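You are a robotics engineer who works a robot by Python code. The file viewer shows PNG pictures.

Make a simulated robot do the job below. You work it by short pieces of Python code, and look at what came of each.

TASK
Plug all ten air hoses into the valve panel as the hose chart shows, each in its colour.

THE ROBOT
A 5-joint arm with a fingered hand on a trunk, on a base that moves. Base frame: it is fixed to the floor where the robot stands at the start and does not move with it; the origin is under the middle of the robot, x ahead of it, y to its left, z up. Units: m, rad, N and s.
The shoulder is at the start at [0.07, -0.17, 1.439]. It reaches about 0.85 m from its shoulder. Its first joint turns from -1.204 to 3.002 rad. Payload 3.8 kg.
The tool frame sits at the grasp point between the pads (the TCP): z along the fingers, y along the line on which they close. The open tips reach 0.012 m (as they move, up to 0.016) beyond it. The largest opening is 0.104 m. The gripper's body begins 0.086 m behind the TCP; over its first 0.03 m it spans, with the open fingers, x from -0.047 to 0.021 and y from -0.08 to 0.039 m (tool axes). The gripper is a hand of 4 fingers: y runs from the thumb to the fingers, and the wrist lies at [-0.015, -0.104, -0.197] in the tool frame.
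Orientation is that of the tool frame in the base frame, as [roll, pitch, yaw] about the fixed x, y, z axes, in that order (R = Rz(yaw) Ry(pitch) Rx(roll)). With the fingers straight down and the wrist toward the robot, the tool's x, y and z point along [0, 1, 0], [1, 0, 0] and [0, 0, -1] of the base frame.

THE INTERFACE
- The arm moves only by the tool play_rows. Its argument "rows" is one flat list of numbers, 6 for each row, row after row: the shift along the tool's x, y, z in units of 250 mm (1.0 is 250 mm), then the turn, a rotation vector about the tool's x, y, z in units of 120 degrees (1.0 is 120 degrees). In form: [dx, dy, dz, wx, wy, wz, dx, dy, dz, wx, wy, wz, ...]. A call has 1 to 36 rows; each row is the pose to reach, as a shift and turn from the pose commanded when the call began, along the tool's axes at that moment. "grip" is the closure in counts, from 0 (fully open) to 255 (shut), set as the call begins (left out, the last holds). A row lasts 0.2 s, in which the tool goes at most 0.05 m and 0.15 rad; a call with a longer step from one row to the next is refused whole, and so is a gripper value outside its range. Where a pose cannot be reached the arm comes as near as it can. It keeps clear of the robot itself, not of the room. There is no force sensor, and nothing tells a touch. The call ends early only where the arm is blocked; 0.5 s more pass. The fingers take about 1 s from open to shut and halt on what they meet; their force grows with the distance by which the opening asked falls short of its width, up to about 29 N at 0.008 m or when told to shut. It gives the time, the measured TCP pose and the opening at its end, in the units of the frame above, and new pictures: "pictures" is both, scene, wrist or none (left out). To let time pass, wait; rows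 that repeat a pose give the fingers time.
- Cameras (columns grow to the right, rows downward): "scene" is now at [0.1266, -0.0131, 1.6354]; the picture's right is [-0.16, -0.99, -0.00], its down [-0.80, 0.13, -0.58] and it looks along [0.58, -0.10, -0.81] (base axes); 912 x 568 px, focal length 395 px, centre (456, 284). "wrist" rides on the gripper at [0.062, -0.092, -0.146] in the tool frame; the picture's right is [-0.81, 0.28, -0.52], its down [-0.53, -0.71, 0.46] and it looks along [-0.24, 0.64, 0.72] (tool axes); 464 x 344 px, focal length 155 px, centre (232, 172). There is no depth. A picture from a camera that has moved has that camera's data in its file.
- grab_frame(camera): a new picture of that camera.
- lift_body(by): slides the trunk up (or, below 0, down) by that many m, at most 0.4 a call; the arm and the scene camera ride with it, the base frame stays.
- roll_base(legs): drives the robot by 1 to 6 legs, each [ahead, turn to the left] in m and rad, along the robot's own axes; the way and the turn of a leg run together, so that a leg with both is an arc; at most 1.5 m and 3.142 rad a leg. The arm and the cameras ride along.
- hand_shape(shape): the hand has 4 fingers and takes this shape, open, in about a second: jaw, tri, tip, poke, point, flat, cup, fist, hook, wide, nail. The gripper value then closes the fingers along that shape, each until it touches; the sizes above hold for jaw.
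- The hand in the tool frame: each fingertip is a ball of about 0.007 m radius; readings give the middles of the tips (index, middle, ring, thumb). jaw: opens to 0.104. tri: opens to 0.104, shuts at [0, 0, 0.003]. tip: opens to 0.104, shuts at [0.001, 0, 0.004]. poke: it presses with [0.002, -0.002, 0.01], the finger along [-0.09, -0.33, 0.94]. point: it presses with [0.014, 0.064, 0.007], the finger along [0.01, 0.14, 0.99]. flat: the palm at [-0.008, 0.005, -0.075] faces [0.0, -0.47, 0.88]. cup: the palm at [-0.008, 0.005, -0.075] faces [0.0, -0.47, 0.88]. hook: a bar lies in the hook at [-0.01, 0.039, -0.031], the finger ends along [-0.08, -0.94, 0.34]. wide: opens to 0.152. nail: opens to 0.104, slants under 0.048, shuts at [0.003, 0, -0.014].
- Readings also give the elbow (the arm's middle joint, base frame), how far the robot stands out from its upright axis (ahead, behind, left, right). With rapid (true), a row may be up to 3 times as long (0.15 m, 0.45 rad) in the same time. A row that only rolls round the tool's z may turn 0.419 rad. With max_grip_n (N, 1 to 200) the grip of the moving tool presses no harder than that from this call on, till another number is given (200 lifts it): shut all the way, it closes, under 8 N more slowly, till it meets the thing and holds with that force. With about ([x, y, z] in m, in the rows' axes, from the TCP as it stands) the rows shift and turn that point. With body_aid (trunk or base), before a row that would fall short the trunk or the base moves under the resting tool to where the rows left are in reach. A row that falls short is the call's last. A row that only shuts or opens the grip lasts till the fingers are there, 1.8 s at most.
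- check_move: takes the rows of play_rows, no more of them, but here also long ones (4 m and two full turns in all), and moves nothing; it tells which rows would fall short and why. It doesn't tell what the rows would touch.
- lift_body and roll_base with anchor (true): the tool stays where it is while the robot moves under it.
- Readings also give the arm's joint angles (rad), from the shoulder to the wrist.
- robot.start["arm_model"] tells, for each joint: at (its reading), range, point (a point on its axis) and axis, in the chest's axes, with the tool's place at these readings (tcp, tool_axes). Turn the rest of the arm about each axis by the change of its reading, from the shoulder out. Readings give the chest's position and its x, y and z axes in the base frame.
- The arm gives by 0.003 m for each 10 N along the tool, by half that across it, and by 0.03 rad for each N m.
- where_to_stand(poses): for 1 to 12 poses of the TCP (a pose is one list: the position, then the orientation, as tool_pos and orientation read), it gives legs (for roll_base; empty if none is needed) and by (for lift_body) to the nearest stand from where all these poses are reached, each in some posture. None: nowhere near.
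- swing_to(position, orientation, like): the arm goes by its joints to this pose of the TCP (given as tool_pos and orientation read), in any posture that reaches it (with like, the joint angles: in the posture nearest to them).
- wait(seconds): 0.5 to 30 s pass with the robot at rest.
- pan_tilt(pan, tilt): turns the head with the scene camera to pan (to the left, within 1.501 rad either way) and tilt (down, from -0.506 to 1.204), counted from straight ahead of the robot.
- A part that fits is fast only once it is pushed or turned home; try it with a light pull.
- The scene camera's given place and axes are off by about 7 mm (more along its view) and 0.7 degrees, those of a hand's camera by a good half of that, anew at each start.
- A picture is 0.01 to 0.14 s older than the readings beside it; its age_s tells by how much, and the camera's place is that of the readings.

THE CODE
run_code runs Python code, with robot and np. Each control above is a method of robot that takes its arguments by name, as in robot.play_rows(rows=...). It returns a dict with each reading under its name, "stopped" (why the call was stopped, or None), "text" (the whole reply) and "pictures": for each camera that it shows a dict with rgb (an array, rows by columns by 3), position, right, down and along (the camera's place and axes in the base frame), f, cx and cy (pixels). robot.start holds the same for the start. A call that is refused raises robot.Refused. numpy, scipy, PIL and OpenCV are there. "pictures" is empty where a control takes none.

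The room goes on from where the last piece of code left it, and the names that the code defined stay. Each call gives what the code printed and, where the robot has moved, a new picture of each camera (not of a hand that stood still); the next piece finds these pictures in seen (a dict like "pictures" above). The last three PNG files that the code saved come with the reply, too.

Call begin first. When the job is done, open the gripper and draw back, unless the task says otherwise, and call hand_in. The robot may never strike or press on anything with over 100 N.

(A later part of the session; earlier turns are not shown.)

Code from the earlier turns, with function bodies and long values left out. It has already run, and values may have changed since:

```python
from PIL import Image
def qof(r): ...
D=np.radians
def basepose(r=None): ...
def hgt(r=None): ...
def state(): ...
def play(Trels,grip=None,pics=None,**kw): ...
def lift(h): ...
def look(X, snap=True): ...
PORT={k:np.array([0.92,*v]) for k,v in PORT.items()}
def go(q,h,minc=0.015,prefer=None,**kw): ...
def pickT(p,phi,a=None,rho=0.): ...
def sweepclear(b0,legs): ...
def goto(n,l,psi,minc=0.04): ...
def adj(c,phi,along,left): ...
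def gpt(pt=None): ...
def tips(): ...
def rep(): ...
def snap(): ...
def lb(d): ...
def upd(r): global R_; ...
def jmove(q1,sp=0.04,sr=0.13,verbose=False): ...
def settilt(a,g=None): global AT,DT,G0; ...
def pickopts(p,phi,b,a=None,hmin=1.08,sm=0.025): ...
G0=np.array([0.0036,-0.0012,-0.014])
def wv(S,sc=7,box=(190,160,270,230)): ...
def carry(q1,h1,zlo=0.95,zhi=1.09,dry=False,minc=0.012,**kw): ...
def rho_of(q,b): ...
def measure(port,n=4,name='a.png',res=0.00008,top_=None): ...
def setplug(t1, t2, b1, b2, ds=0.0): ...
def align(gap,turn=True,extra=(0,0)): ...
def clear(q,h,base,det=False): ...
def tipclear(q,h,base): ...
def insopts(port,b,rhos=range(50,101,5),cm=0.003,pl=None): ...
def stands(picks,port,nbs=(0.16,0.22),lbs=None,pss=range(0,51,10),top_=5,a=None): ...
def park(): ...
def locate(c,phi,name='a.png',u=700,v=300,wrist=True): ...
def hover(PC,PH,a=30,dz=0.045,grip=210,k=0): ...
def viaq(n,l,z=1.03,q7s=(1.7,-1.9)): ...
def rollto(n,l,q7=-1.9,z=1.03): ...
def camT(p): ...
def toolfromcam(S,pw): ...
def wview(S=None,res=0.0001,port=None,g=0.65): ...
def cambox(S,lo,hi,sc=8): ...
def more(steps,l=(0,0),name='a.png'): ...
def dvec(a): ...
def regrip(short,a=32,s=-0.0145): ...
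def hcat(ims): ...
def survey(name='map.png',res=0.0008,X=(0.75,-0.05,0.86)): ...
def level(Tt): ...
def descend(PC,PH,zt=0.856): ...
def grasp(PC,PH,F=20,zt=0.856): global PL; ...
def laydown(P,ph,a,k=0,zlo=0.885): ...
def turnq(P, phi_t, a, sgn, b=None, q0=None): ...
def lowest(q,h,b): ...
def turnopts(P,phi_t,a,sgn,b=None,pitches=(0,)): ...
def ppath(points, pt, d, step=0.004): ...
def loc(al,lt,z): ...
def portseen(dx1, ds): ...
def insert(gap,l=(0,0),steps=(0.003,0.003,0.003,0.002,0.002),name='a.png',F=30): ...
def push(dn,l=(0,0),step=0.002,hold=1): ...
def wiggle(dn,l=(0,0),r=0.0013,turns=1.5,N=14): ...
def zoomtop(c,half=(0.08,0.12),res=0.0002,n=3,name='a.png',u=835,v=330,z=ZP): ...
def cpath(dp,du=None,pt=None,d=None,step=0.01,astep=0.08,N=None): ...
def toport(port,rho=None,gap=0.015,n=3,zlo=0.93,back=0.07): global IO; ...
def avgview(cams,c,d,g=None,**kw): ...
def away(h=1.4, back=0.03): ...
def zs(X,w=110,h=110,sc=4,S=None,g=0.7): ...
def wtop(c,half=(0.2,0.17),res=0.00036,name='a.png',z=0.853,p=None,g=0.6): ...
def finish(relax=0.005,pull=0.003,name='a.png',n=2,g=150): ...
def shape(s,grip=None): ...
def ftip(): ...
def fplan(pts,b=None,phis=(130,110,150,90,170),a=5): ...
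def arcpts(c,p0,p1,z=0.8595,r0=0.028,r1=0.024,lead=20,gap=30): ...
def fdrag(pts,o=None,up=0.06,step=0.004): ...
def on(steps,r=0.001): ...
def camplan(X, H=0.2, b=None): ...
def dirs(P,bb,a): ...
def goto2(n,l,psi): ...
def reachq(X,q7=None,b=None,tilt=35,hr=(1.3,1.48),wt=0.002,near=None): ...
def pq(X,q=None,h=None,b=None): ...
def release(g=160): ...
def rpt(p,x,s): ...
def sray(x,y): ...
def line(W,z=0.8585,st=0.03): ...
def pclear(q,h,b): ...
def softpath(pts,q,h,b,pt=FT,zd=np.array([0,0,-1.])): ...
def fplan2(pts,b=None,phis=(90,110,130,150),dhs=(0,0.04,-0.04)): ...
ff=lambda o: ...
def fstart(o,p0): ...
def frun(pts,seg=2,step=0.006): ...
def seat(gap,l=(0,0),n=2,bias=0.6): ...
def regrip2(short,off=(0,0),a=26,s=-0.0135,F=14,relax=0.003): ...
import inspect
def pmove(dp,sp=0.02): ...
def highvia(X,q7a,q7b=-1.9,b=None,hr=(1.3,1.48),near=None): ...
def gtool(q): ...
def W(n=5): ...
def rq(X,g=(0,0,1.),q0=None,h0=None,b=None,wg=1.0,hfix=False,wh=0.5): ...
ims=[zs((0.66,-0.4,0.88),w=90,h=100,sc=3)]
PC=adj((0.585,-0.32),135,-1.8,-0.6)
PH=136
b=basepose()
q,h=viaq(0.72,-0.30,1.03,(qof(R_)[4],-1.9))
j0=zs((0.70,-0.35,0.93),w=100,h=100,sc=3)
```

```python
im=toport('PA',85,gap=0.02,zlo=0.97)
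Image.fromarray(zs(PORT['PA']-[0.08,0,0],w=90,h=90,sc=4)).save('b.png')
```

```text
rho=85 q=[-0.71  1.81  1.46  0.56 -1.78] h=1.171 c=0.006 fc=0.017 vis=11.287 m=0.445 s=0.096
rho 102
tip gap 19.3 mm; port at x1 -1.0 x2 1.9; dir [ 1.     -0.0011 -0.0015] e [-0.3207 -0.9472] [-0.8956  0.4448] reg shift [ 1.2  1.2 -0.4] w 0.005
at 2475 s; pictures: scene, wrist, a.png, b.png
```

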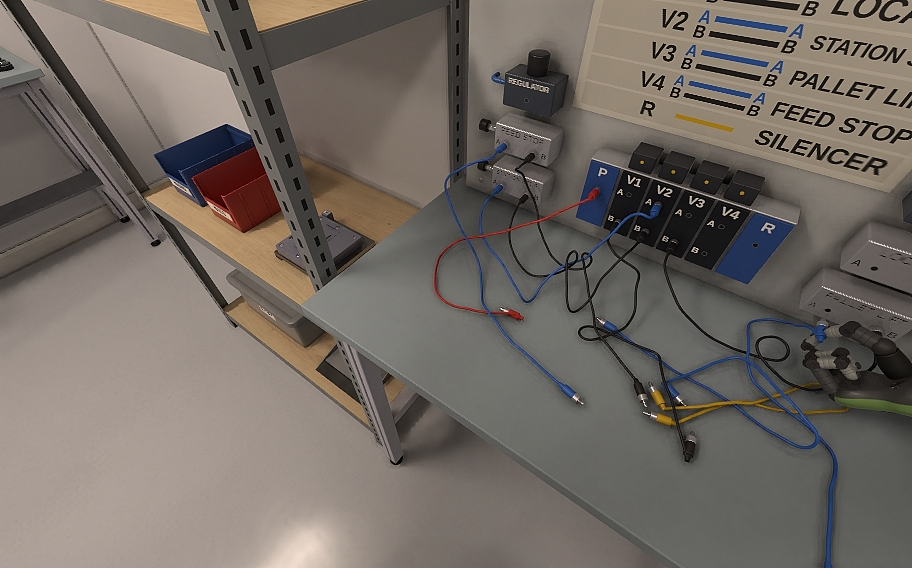

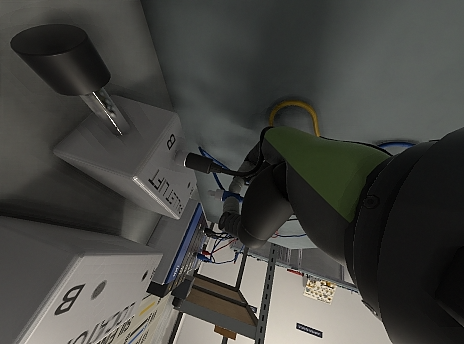

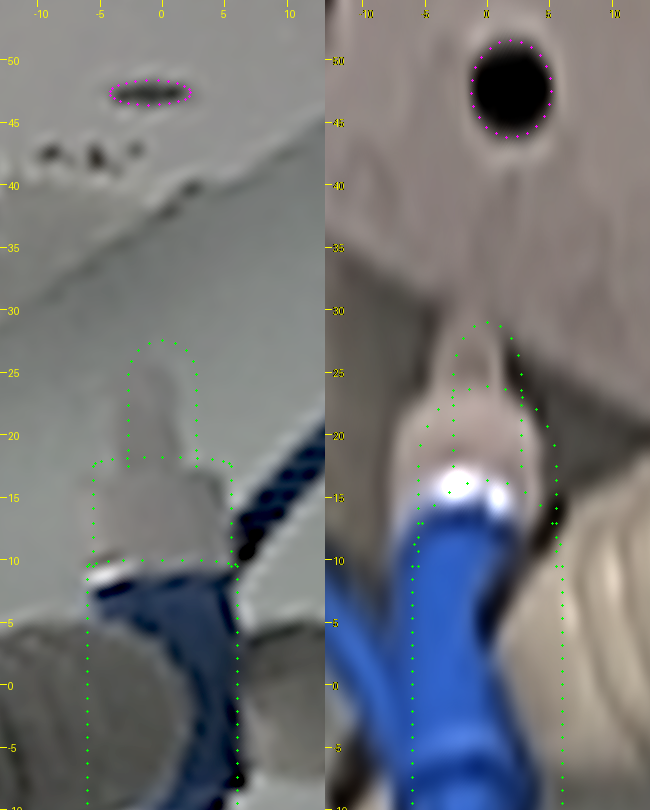

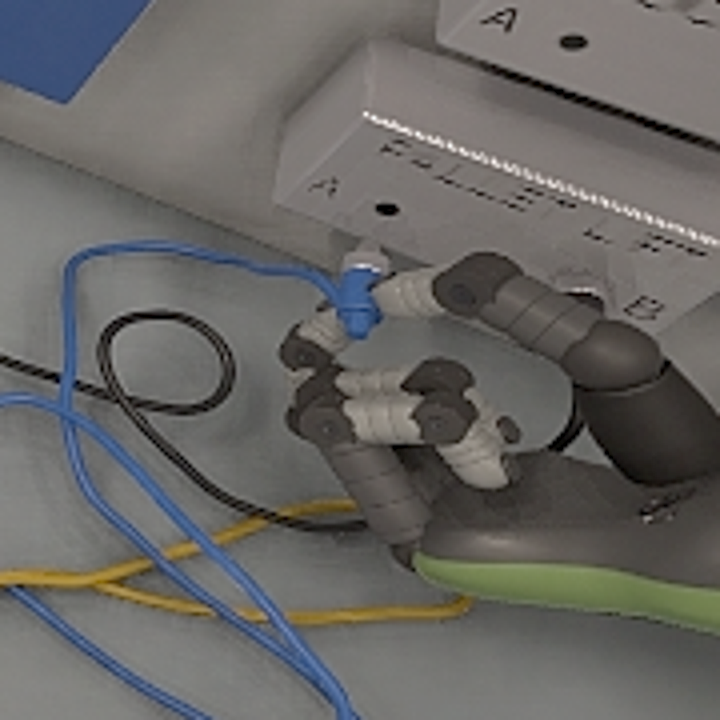

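```python
setplug(-1.6,-1.6,-0.2,-1.7,-1.3);align(0.003);print('rho',rho_of(qof(R_),basepose()),clear(qof(R_),hgt(),basepose(),True));im=measure('PA',2)
```

```text
plug in hand [ 0.0019 -0.0015 -0.0102] a 26.3 b -3.3
move [17.6 -3.7  0.5]
rho 95.75649939367369 (0.0188, 'plug', 7)
tip gap 3.0 mm; port at x1 -0.4 x2 -1.0; dir [1.     0.0055 0.0048] e [-0.4286 -0.9035] [-0.8912  0.4535] reg shift [-0.   0.9  0.4] w 0.005
at 2479 s; pictures: scene, wrist, a.png
```

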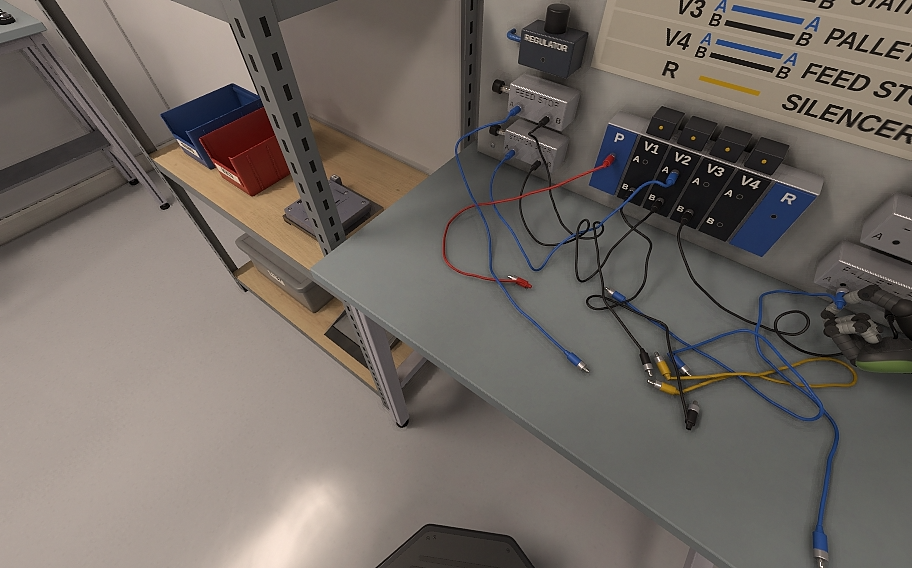

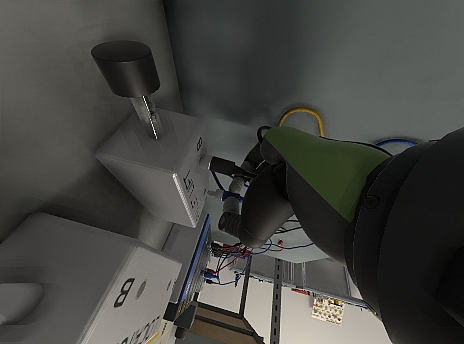

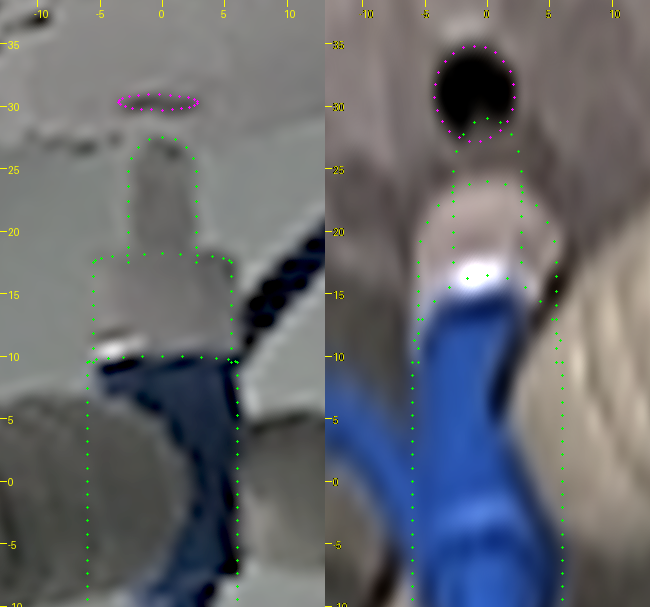

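```python
seat(0.003,(-0.3,-0.9),3)
```

```text
push 3.5 -> tip [ 2.  -1.4 -0.9] w 0.0049
wiggle 3.5 -> tip [ 4.4 -0.1 -1.2] w 0.0029
wiggle 3.0 -> tip [ 4.1 -0.6 -0.1] w 0.0032
wiggle 3.0 -> tip [ 6.6 -0.7 -0.9] w 0.0032
(0.0118, 'plug', 6) rho 90
at 2493 s; pictures: scene, wrist, a.png
```

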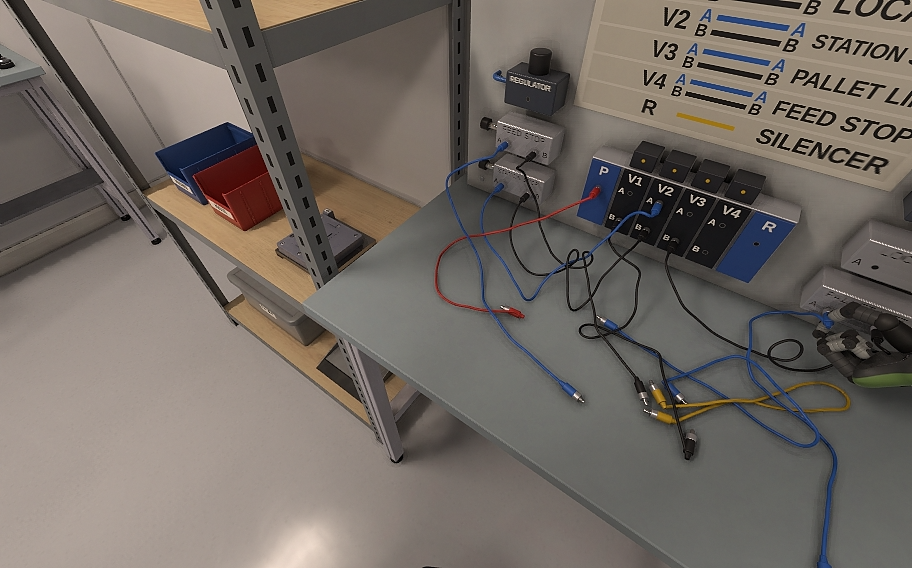

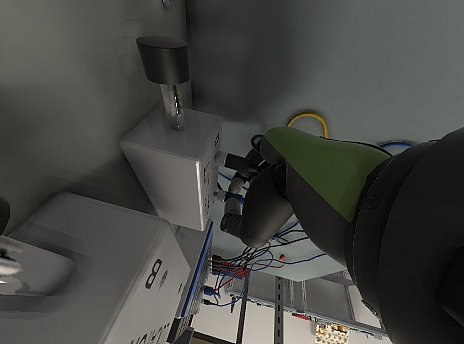

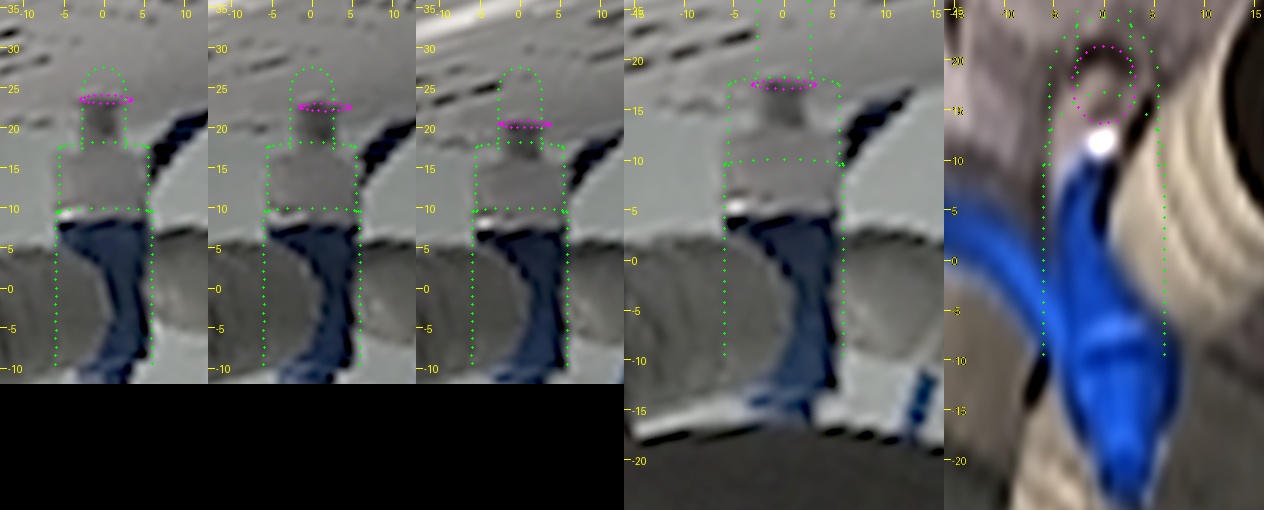

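```python
on([(2.5,(0,-1.4)),(3,(0,0))])
```

```text
wiggle 2.5 -> tip [7.5 2.6 0.1] w 0.0033
wiggle 3.0 -> tip [11.7  1.1 -0.6] w 0.0034
(0.0077, 'plug', 6) rho 87
at 2502 s; pictures: scene, wrist, a.png
```

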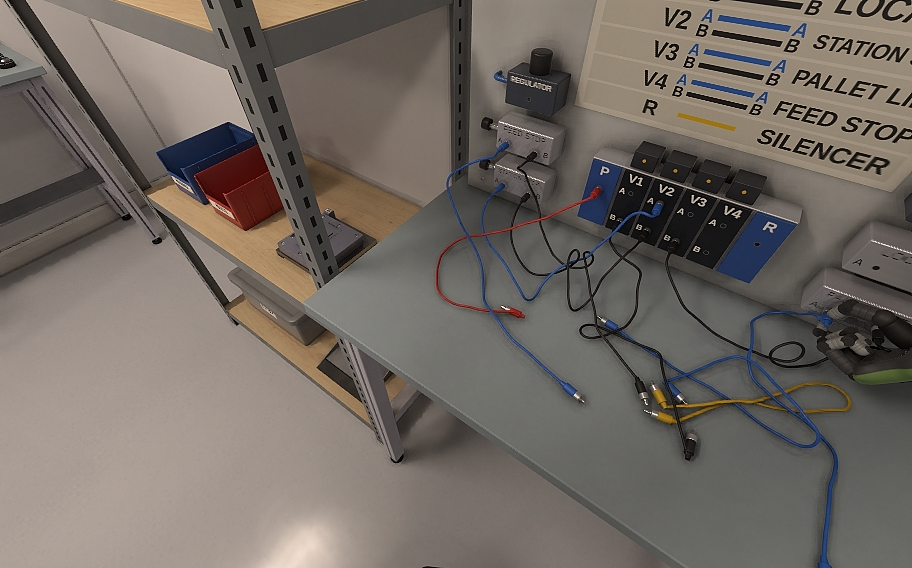

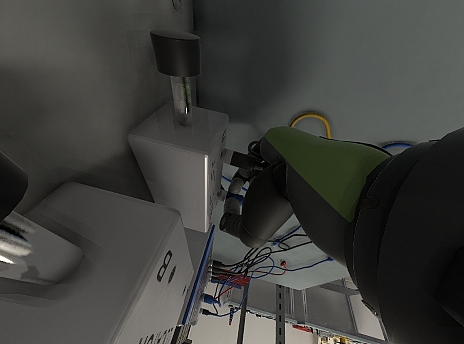

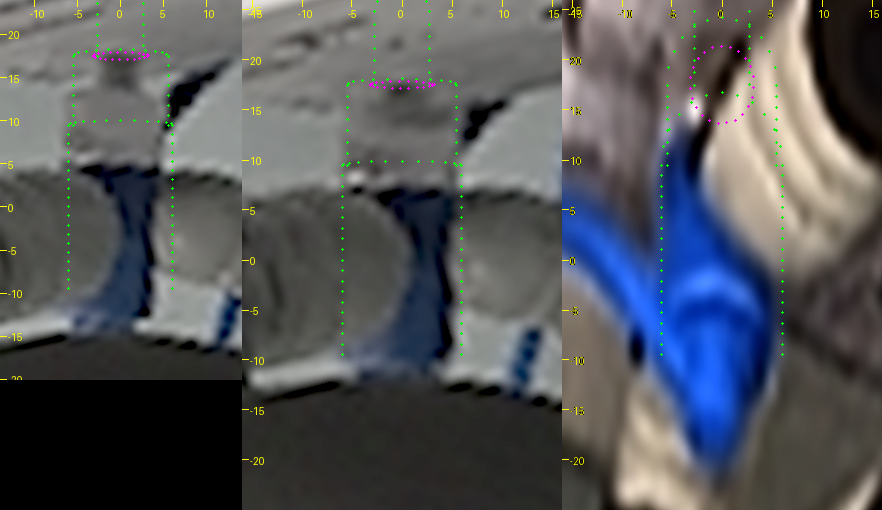

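```python
on([(2.5,(1.0,0.8)),(2.5,(0,0))])
```

```text
wiggle 2.5 -> tip [13.9  0.  -1. ] w 0.0029
wiggle 2.5 -> tip [14.  -0.1 -1.2] w 0.0029
(0.0053, 'plug', 6) rho 85
at 2512 s; pictures: scene, wrist, a.png
```

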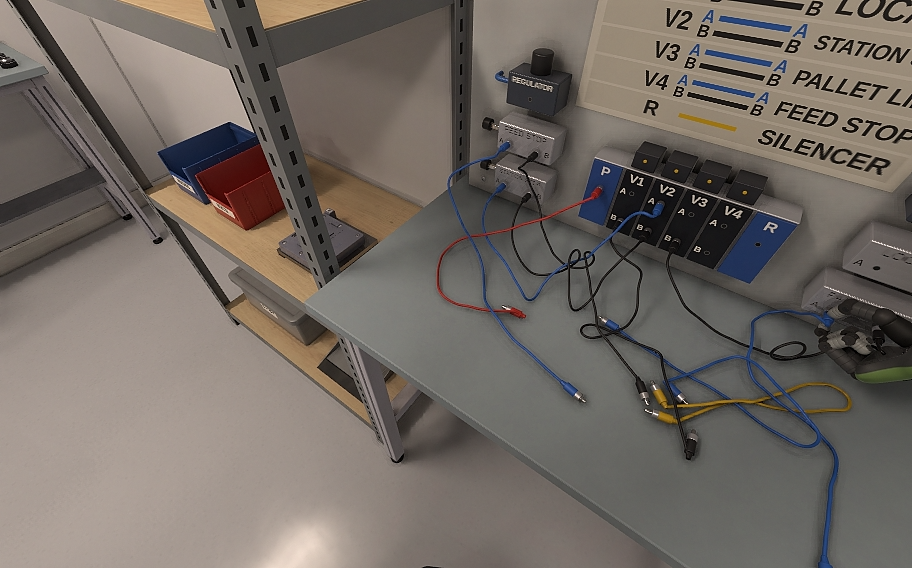

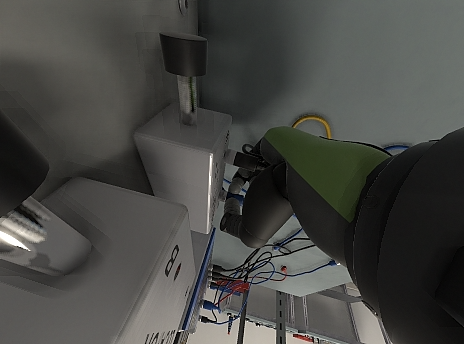

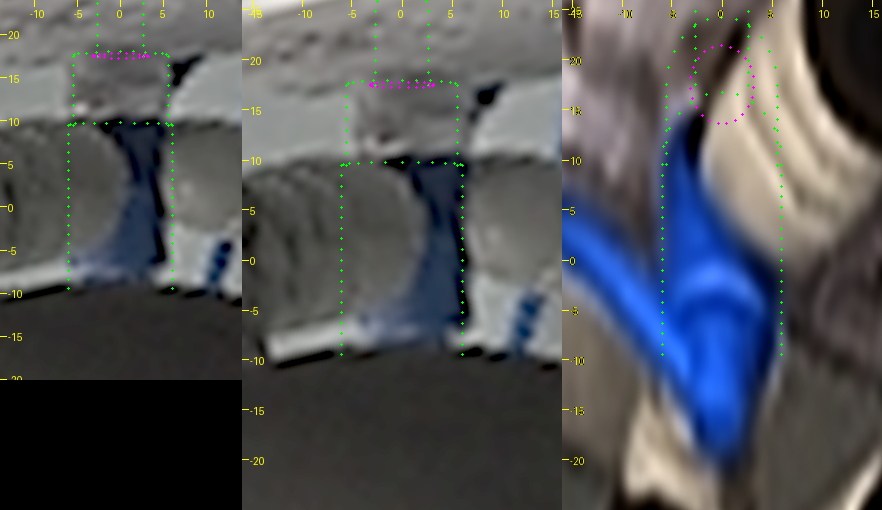

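```python
finish(0.005,g=170)
Image.fromarray(zs(PORT['PA']-[0.05,0,0],w=70,h=70,sc=5)).save('b.png')
```

```text
push -5.0 -> tip [13.7 -0.4 -1.4] w 0.0023
push -3.0 -> tip [12.1  0.2 -0.3] w 0.003
push -1.0 -> tip [12.  -0.3 -0.1] w 0.0026
push 2.1 -> tip [12.3  0.  -0.5] w 0.0029
base retreat
at 2522 s; pictures: scene, wrist, a.png, b.png
```

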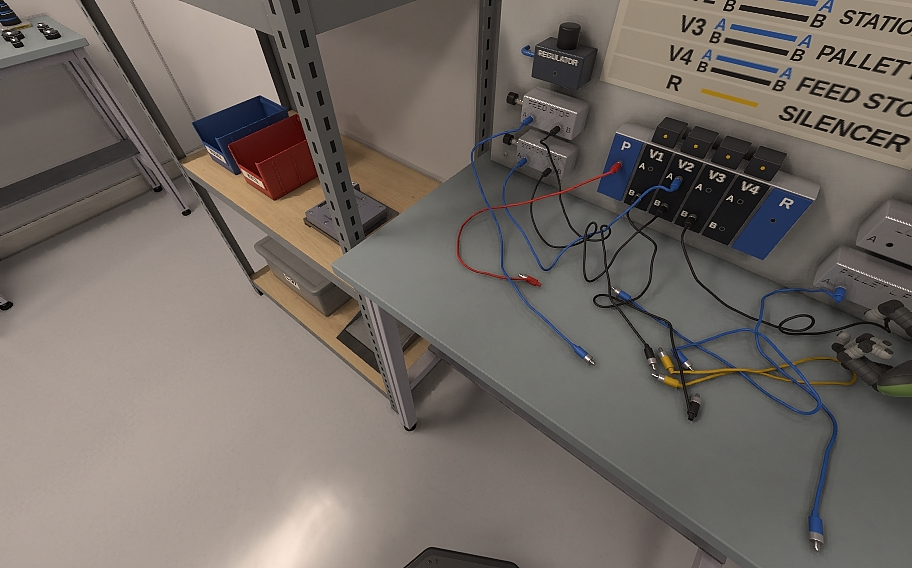

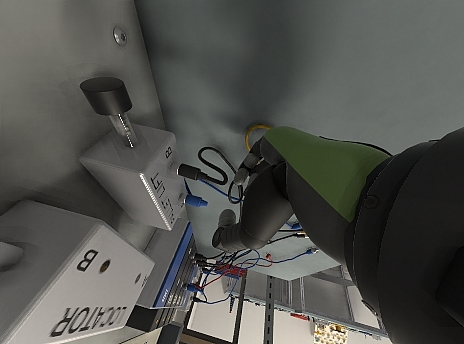

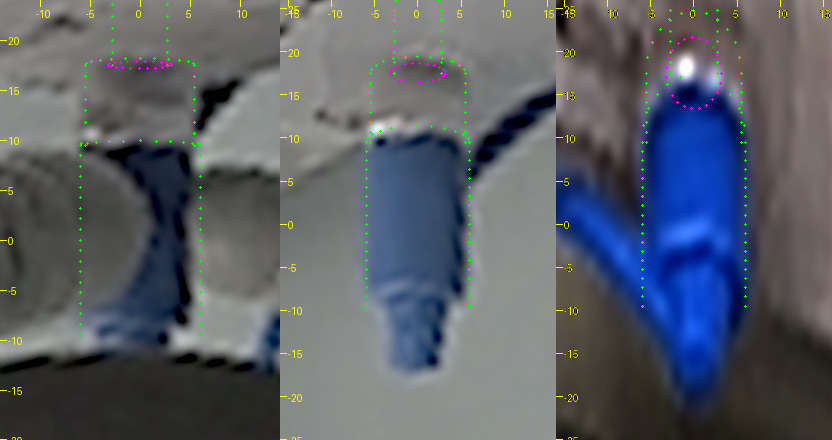

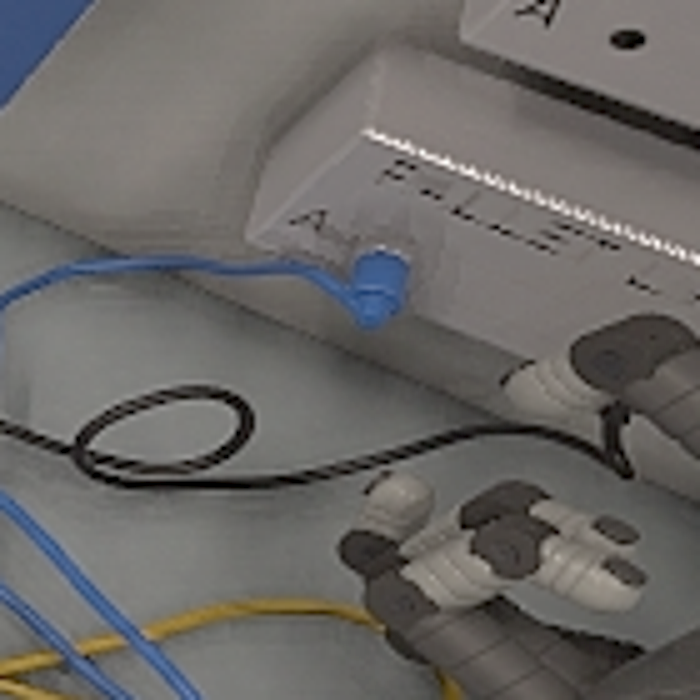

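```python
pmove([-0.03,0,0.015]);lift(1.45);play([np.eye(4)],grip=210);rollto(0.68,-0.3,q7=0.8,z=1.1)
s,q,h=camplan([0.72,-0.24,0.856],H=0.25);print(s,q,h)
print(go(q,h));state()
wtop((0.72,-0.25),half=(0.18,0.24),res=0.00038,name='a.png')
```

```text
via [-1.05  2.2   2.1  -0.2   0.  ] h 1.47 [ 0.6735 -0.2875  1.0922] tilt 24
1.3835547432869286 [-0.5484  2.4927  2.0862  0.0059  0.0286] 1.1860142039463477
True
t=2545 base n 0.169 l -0.218 psi 30.1 h 1.185 q [-0.538  2.498  2.089  0.012  0.038] tcp [ 0.7827 -0.1739  1.0191] w 0.019 out [0.561, 0.272, 0.309, 0.448]
at 2545 s; pictures: scene, wrist, a.png
```

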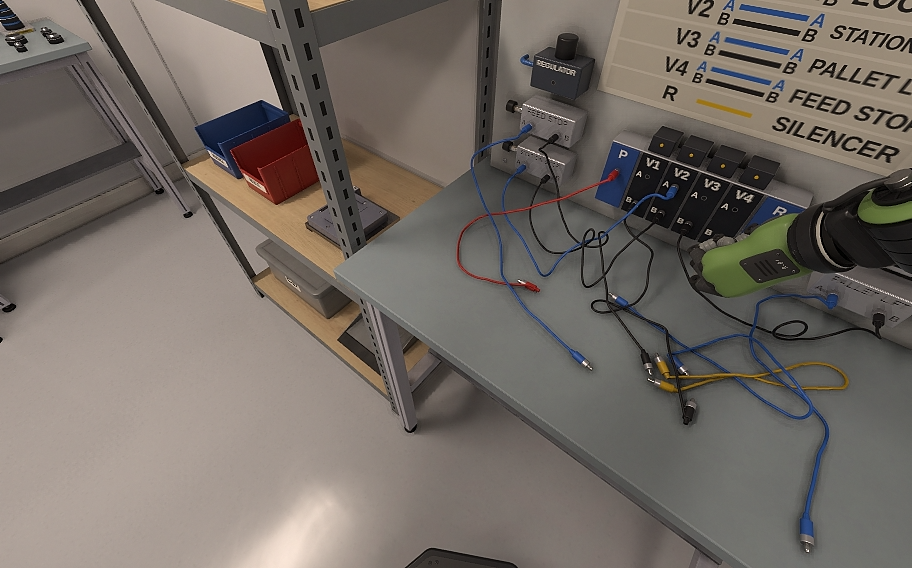

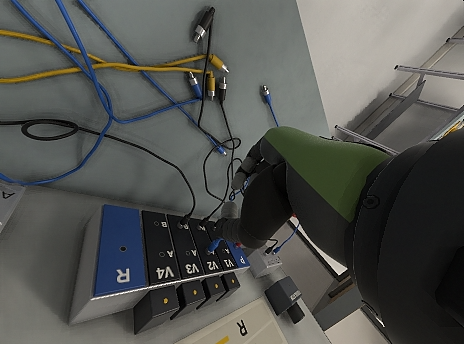

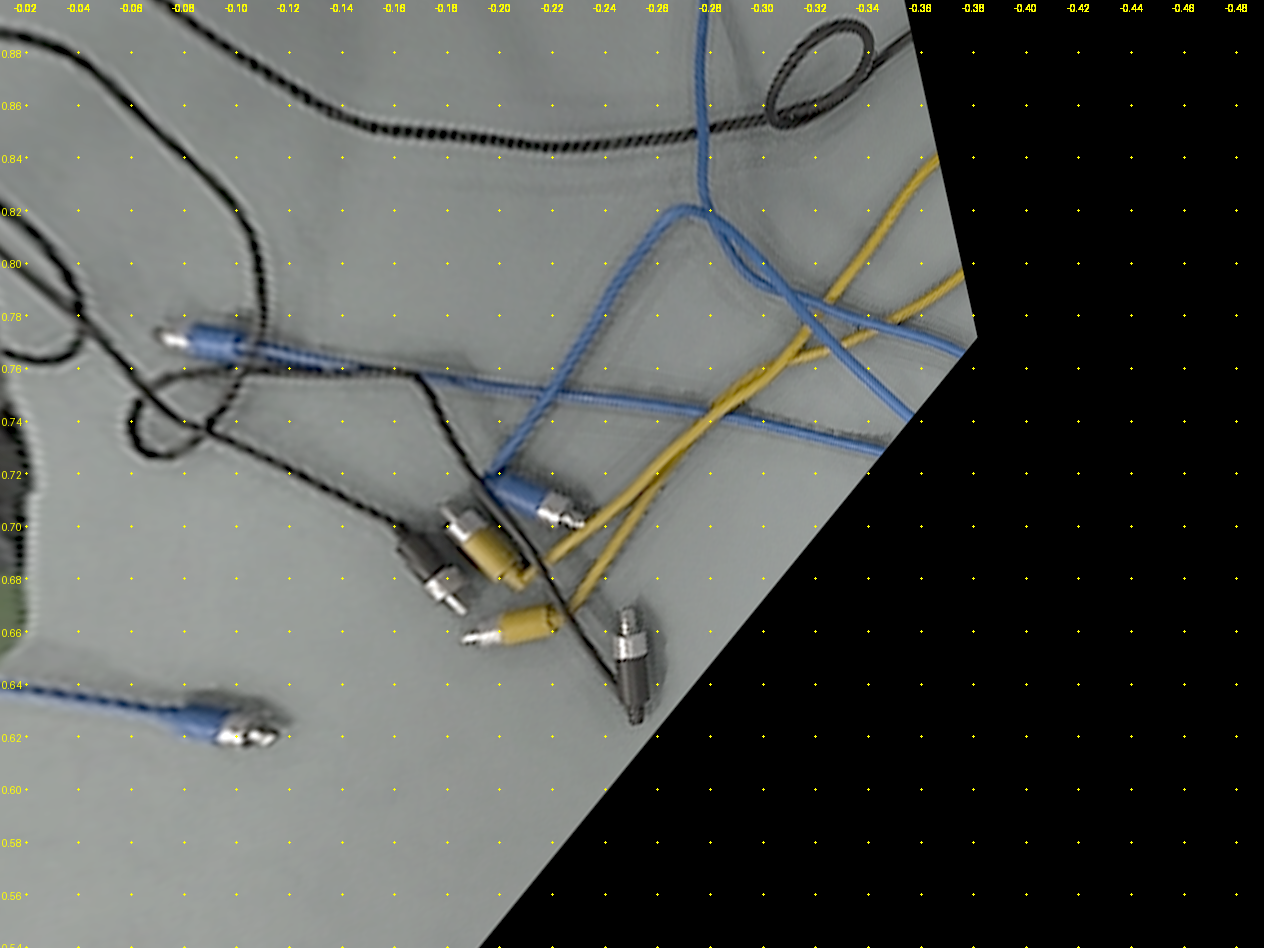

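```python
print(park());i0=wv(snap(),5);look(gpt());j0=zs(gpt(),w=60,h=60,sc=4);print(R_['fingertips'])
shape('tip',210);print(R_['width'],np.round(R_['fingertips'],4))
i1=wv(snap(),5);j1=zs(gpt(),w=60,h=60,sc=4)
hcat([i0,j0,i1,j1]).save('a.png');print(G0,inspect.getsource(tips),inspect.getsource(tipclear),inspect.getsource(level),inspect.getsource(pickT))
```

```text
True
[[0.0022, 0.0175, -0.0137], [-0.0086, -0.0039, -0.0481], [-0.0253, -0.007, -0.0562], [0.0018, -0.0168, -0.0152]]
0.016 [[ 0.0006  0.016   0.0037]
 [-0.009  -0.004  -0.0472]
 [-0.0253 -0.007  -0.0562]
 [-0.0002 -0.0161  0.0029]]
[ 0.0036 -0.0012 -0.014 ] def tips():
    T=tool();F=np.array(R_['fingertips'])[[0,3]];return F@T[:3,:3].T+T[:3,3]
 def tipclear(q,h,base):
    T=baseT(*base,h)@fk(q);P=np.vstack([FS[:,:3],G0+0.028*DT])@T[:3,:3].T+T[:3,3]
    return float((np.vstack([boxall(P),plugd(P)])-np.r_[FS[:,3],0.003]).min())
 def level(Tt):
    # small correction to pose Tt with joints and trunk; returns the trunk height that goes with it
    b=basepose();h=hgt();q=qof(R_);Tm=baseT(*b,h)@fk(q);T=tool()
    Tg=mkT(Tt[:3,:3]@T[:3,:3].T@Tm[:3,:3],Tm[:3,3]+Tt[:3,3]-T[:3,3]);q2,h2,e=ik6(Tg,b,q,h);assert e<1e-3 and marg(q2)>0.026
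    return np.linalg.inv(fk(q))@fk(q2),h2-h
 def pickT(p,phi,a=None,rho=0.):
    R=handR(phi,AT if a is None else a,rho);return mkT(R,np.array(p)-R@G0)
at 2558 s; pictures: scene, wrist, a.png
```

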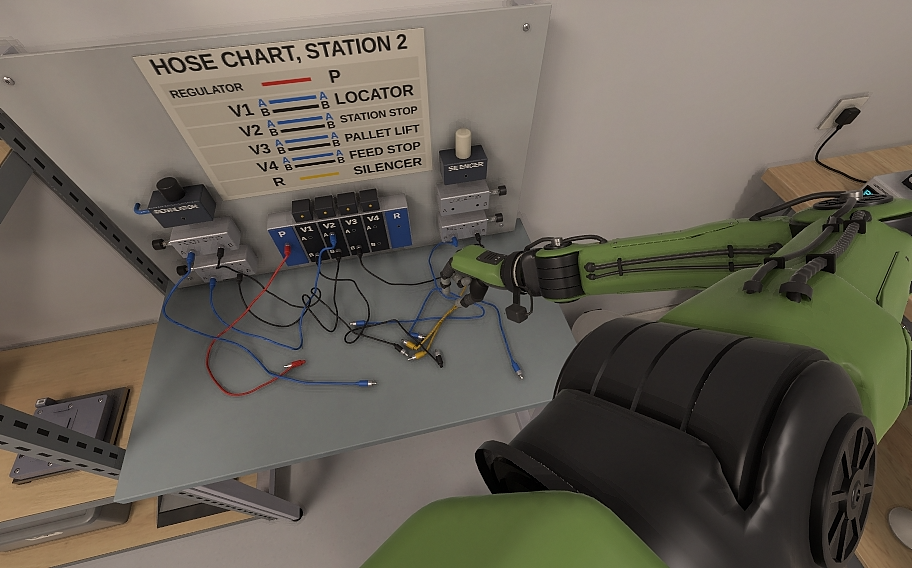

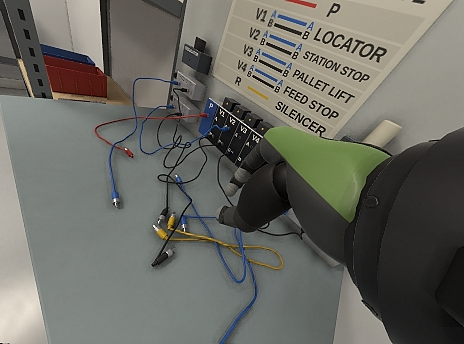

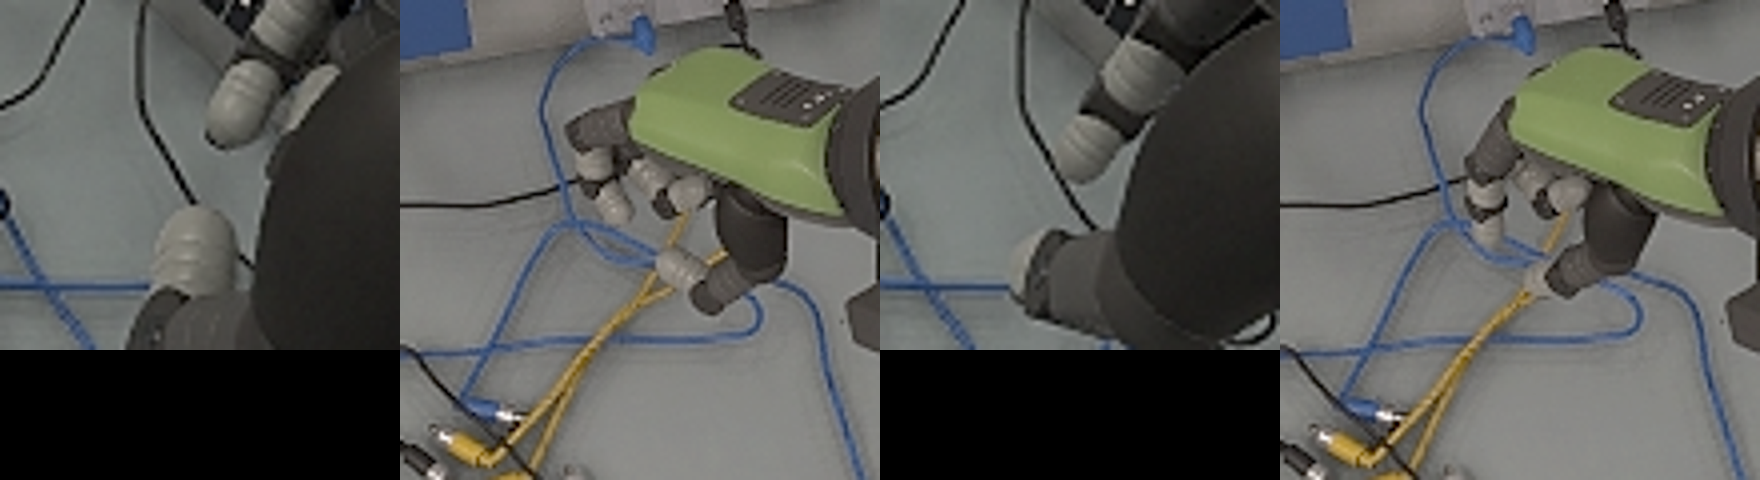

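```python
GN=np.array([0.0036,-0.0012,-0.014]);GT=np.array([0.0004,0,0.0035])
settilt(10,GT);b=basepose()
for bb in [b,(b[0],b[1],D(40)),(b[0],b[1],D(48)),(0.22,-0.2,D(42))]:
    print(np.round(bb,2),dirs((0.685,-0.172),bb,10),dirs((0.685,-0.07),bb,10))
settilt(30,GN)
for bb in [(0.22,-0.1,D(35)),(0.22,-0.05,D(30)),(0.22,0.0,D(30)),(0.22,-0.05,D(40)),(0.22,0.05,D(30))]:
    I=insopts('V4B',bb,range(50,96,5))
    print(np.round(bb,2),[(o['rho'],round(o['vis'],1),round(o['m'],2),round(float(o['s']),3),round(o['fc'],3),round(float(o['h']),2)) for o in I]);print('   ',dirs((0.685,-0.07),bb,30))
```

```text
[ 0.17 -0.22  0.53] [130] []
[ 0.17 -0.22  0.7 ] [80, 90, 110, 120, 130, 140, 150, 160, 170, 180, 190, 200, 210, 220] []
[ 0.17 -0.22  0.84] [70, 80, 90, 110, 120, 130, 140, 150, 160, 170, 180, 190, 200, 210, 220] [100, 120, 130, 140, 150, 160, 170, 180, 190]
[ 0.22 -0.2   0.73] [-120, 90, 120, 130, 140, 150, 160, 170, 180, 190, 200, 210, 220, 230] [130, 140, 150, 160, 170]
[ 0.22 -0.1   0.61] [(60, -6.3, 0.11, 0.106, 0.031, 1.29), (65, -4.5, 0.19, 0.106, 0.033, 1.27), (70, -0.0, 0.26, 0.105, 0.033, 1.25), (75, 5.1, 0.32, 0.104, 0.034, 1.24), (80, 10.3, 0.38, 0.104, 0.035, 1.22), (85, 11.1, 0.44, 0.104, 0.036, 1.21), (90, 11.4, 0.49, 0.104, 0.037, 1.2), (95, 11.7, 0.55, 0.104, 0.036, 1.19)]
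    [110, 120, 130, 140, 150, 160]
[ 0.22 -0.05  0.52] [(60, -5.0, 0.13, 0.104, 0.031, 1.28), (65, -1.5, 0.21, 0.103, 0.033, 1.25), (70, 3.0, 0.27, 0.102, 0.033, 1.24), (75, 7.8, 0.34, 0.101, 0.034, 1.22), (80, 11.5, 0.4, 0.099, 0.035, 1.2), (85, 11.9, 0.46, 0.098, 0.036, 1.18), (90, 12.3, 0.52, 0.097, 0.037, 1.17), (95, 12.7, 0.57, 0.096, 0.036, 1.15)]
    [70, 100, 110, 120, 130, 140, 150, 160]
[0.22 0.   0.52] [(60, -0.8, 0.11, 0.102, 0.031, 1.29), (65, 3.1, 0.18, 0.101, 0.033, 1.27), (70, 7.5, 0.24, 0.1, 0.033, 1.26), (75, 9.8, 0.3, 0.099, 0.034, 1.24), (80, 10.2, 0.36, 0.099, 0.035, 1.22), (85, 10.5, 0.42, 0.098, 0.036, 1.21), (90, 10.9, 0.48, 0.098, 0.037, 1.19), (95, 11.2, 0.53, 0.097, 0.036, 1.17)]
    [90, 100, 110, 120, 130, 140, 150, 160, 170, 180, 190, 200, 210]
[ 0.22 -0.05  0.7 ] [(60, -1.2, 0.08, 0.105, 0.031, 1.33), (65, 3.9, 0.14, 0.105, 0.033, 1.32), (70, 7.2, 0.2, 0.105, 0.033, 1.31), (75, 7.4, 0.26, 0.105, 0.034, 1.3), (80, 7.6, 0.32, 0.106, 0.035, 1.29), (85, 7.8, 0.37, 0.107, 0.036, 1.28), (90, 7.9, 0.42, 0.108, 0.037, 1.27), (95, 8.1, 0.47, 0.11, 0.036, 1.26)]
    [100, 110, 120, 130, 140, 150, 160, 170, 180, 190, 200, 210]
[0.22 0.05 0.52] [(60, 3.2, 0.1, 0.099, 0.031, 1.3), (65, 7.1, 0.16, 0.098, 0.033, 1.28), (70, 8.5, 0.22, 0.097, 0.033, 1.27), (75, 8.8, 0.28, 0.096, 0.034, 1.25), (80, 9.1, 0.34, 0.096, 0.035, 1.23), (85, 9.5, 0.39, 0.095, 0.036, 1.22), (90, 9.8, 0.45, 0.094, 0.037, 1.2), (95, 10.2, 0.51, 0.094, 0.036, 1.18)]
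    [90, 100, 110, 120, 130, 140, 150, 160, 170, 180, 190]
at 2558 s; pictures: none, as the robot has not moved
```

```python
for bb in [(0.22,-0.06,D(40)),(0.22,-0.1,D(40)),(0.22,-0.14,D(40))]:
    settilt(10,GT);d1=dirs((0.685,-0.172),bb,10),dirs((0.685,-0.172),bb,0),dirs((0.685,-0.08),bb,10);settilt(30,GN)
    I=insopts('V4B',bb,range(65,96,5));print(np.round(bb,2),[x[-4:] for x in d1],dirs((0.685,-0.08),bb,30)[-3:],[(o['rho'],round(o['vis'],1)) for o in I])
```

```text
[ 0.22 -0.06  0.7 ] [[130, 140, 150, 160], [140, 150, 160, 170], [180, 190, 200, 210]] [190, 200, 210] [(65, 2.9), (70, 7.5), (75, 7.6), (80, 7.8), (85, 8.0), (90, 8.2), (95, 8.3)]
[ 0.22 -0.1   0.7 ] [[150, 160, 170, 180], [150, 160, 170, 180], [200, 210, 220, 230]] [190, 200, 210] [(65, -1.6), (70, 3.6), (75, 8.7), (80, 8.8), (85, 9.0), (90, 9.2), (95, 9.4)]
[ 0.22 -0.14  0.7 ] [[170, 180, 190, 200], [180, 190, 200, 210], [190, 200, 210, 220]] [150, 160, 170] [(65, -6.0), (70, -1.7), (75, 4.2), (80, 10.0), (85, 10.3), (90, 10.5)]
at 2558 s; pictures: none, as the robot has not moved
```

```python
lift(1.47);print(goto2(0.22,-0.135,43));settilt(5,GT)
print(dirs((0.685,-0.172),basepose(),5))
locate((0.685,-0.172),217,u=620,v=300)
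```

```text
t=2563 base n 0.218 l -0.137 psi 43.1 h 1.470 q [-0.7    1.288  2.101 -0.304  1.389] tcp [ 0.727  -0.0929  1.0857] w 0.0163 out [0.436, 0.272, 0.309, 0.571]
True
[70, 80, 90, 110, 120, 130, 140, 150, 160, 170, 180, 190]
at 2564 s; pictures: scene, wrist, a.png
```

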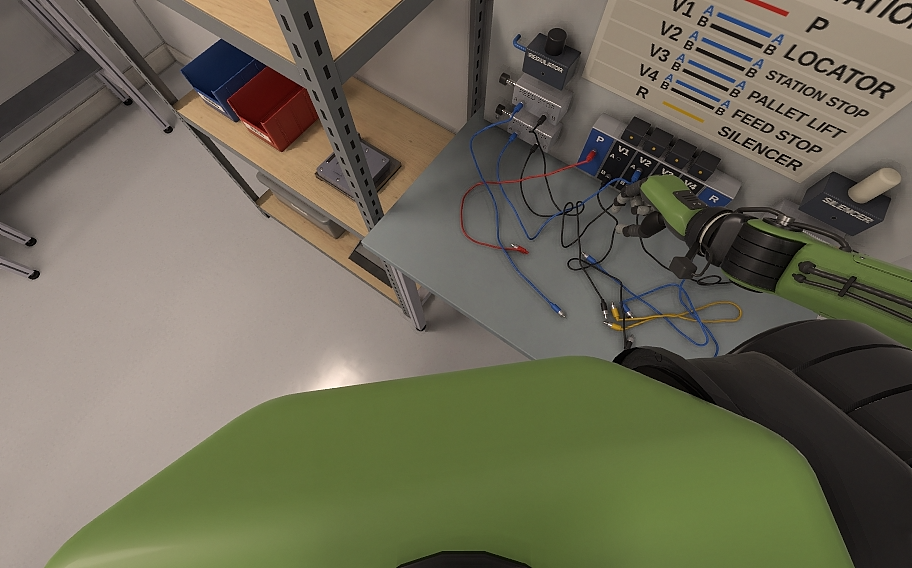

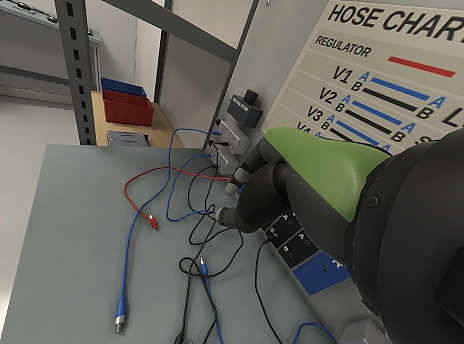

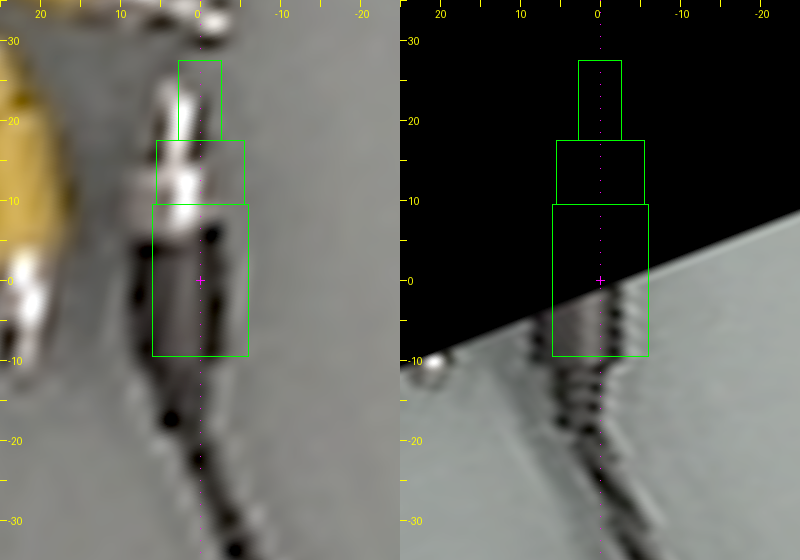

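```python
PC=adj((0.685,-0.172),217,-3,3);b=basepose();print(PC)
for ps_ in (30,34,38,43):
    bb=(b[0],b[1],D(ps_))
    print(ps_,[(a,[ph for ph in range(190,226,5) if pickopts(PC,D(ph),bb,D(a))]) for a in (-10,0,10)],dirs((0.685,-0.08),bb,0))
```

```text
[ 0.6892 -0.1726  0.856 ]
30 [(-10, [190, 195, 200, 205, 210, 215, 220, 225]), (0, [190, 195, 200, 205, 210, 215, 220, 225]), (10, [190, 195, 200, 205, 210, 215, 220])] []
34 [(-10, [190, 195, 200, 205, 210, 215, 220, 225]), (0, [190, 195, 200, 205, 210, 215, 220, 225]), (10, [190, 195, 200, 205, 210, 215, 220, 225])] [150, 160, 170, 180]
38 [(-10, [190, 195, 200, 205, 210, 215, 220, 225]), (0, [190, 195, 200, 205, 210, 215]), (10, [190, 195, 200, 205, 210])] [140, 150, 160, 170, 180, 190, 200, 210, 220, 230]
43 [(-10, [190, 195, 200, 205]), (0, [190, 195]), (10, [])] [-120, -110, 100, 110, 140, 150, 160, 170, 180, 190, 200, 210, 220, 230]
at 2564 s; pictures: none, as the robot has not moved
```

```python
goto2(b[0],b[1],35);PH=216;PCg=adj(PC,217,-2.5,-4.0)
hover(PCg,PH,5,dz=0.035);rep();print(clear(qof(R_),hgt(),basepose(),True))
locate(PC,217,u=620,v=300)
```

```text
t=2566 base n 0.218 l -0.137 psi 35.2 h 1.471 q [-0.7    1.288  2.103 -0.304  1.389] tcp [ 0.7284 -0.1648  1.0851] w 0.0163 out [0.436, 0.272, 0.309, 0.571]
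q=[-0.99  2.26  1.81  0.66  0.91] h=1.213 c=0.069 m=0.158 s=0.107
G [ 0.6887 -0.1665  0.8918] phi -144.1 pitch 0.2 ytilt -0.1 h 1.247 w 0.0163 tips [ 0.0006  0.016   0.0037  0.0001 -0.0169  0.0034] tipz [0.8915 0.8918]
(0.0983, 'valve', 4)
at 2574 s; pictures: scene, wrist, a.png
```

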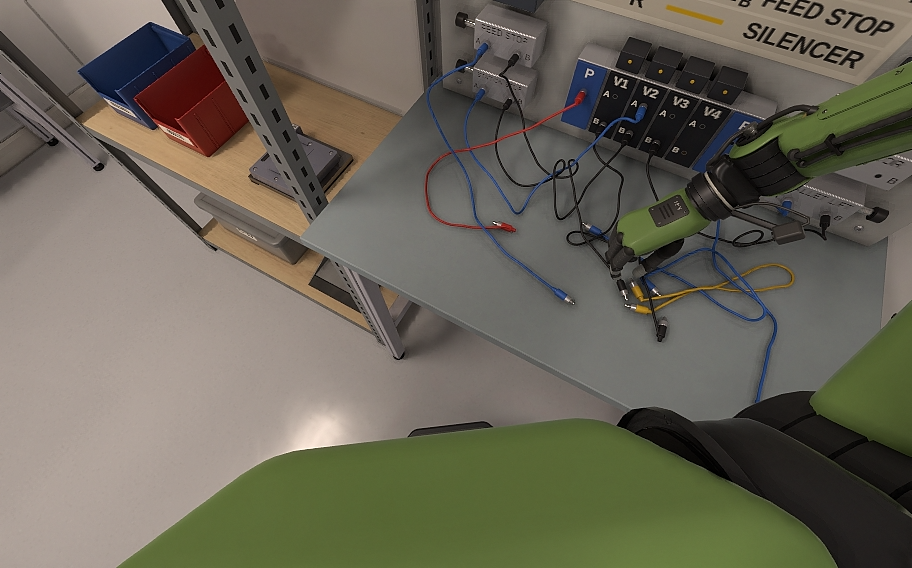

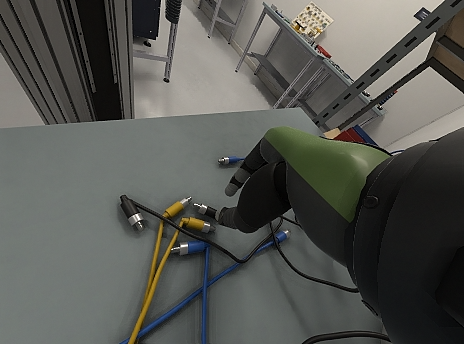

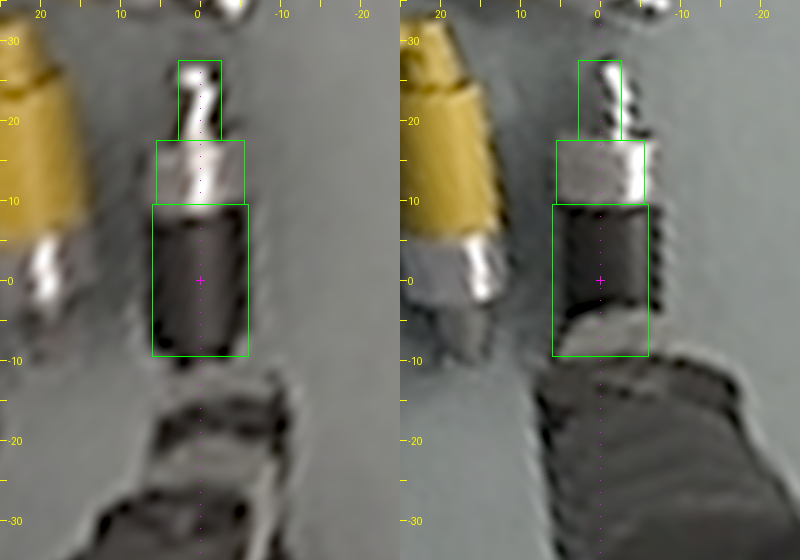

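```python
PCg=adj(PC,217,-4.5,-6.0)
print(grasp(PCg,PH,14,0.8555))
Image.fromarray(zs(PC,w=70,h=70,sc=5)).save('b.png')
```

```text
G [ 0.6905 -0.1628  0.859 ] phi -144.1 pitch 0.2 ytilt -0.1 h 1.208 w 0.0173 tips [ 0.0003  0.0149  0.004   0.0008 -0.0182  0.0032] tipz [0.8584 0.8593]
G [ 0.6889 -0.1632  0.859 ] phi -144.0 pitch 0.2 ytilt 0.3 h 1.208 w 0.0072 tips [-0.0004  0.0131  0.0049  0.0005 -0.0119  0.0036] tipz [0.8576 0.8588]
G [ 0.6902 -0.1638  0.8875] phi -144.2 pitch -0.2 ytilt 0.4 h 1.239 w 0.0001 tips [ 0.0027  0.0044  0.0036 -0.0004 -0.0058  0.0029] tipz [0.8877 0.888 ]
False
at 2581 s; pictures: scene, wrist, a.png, b.png
```

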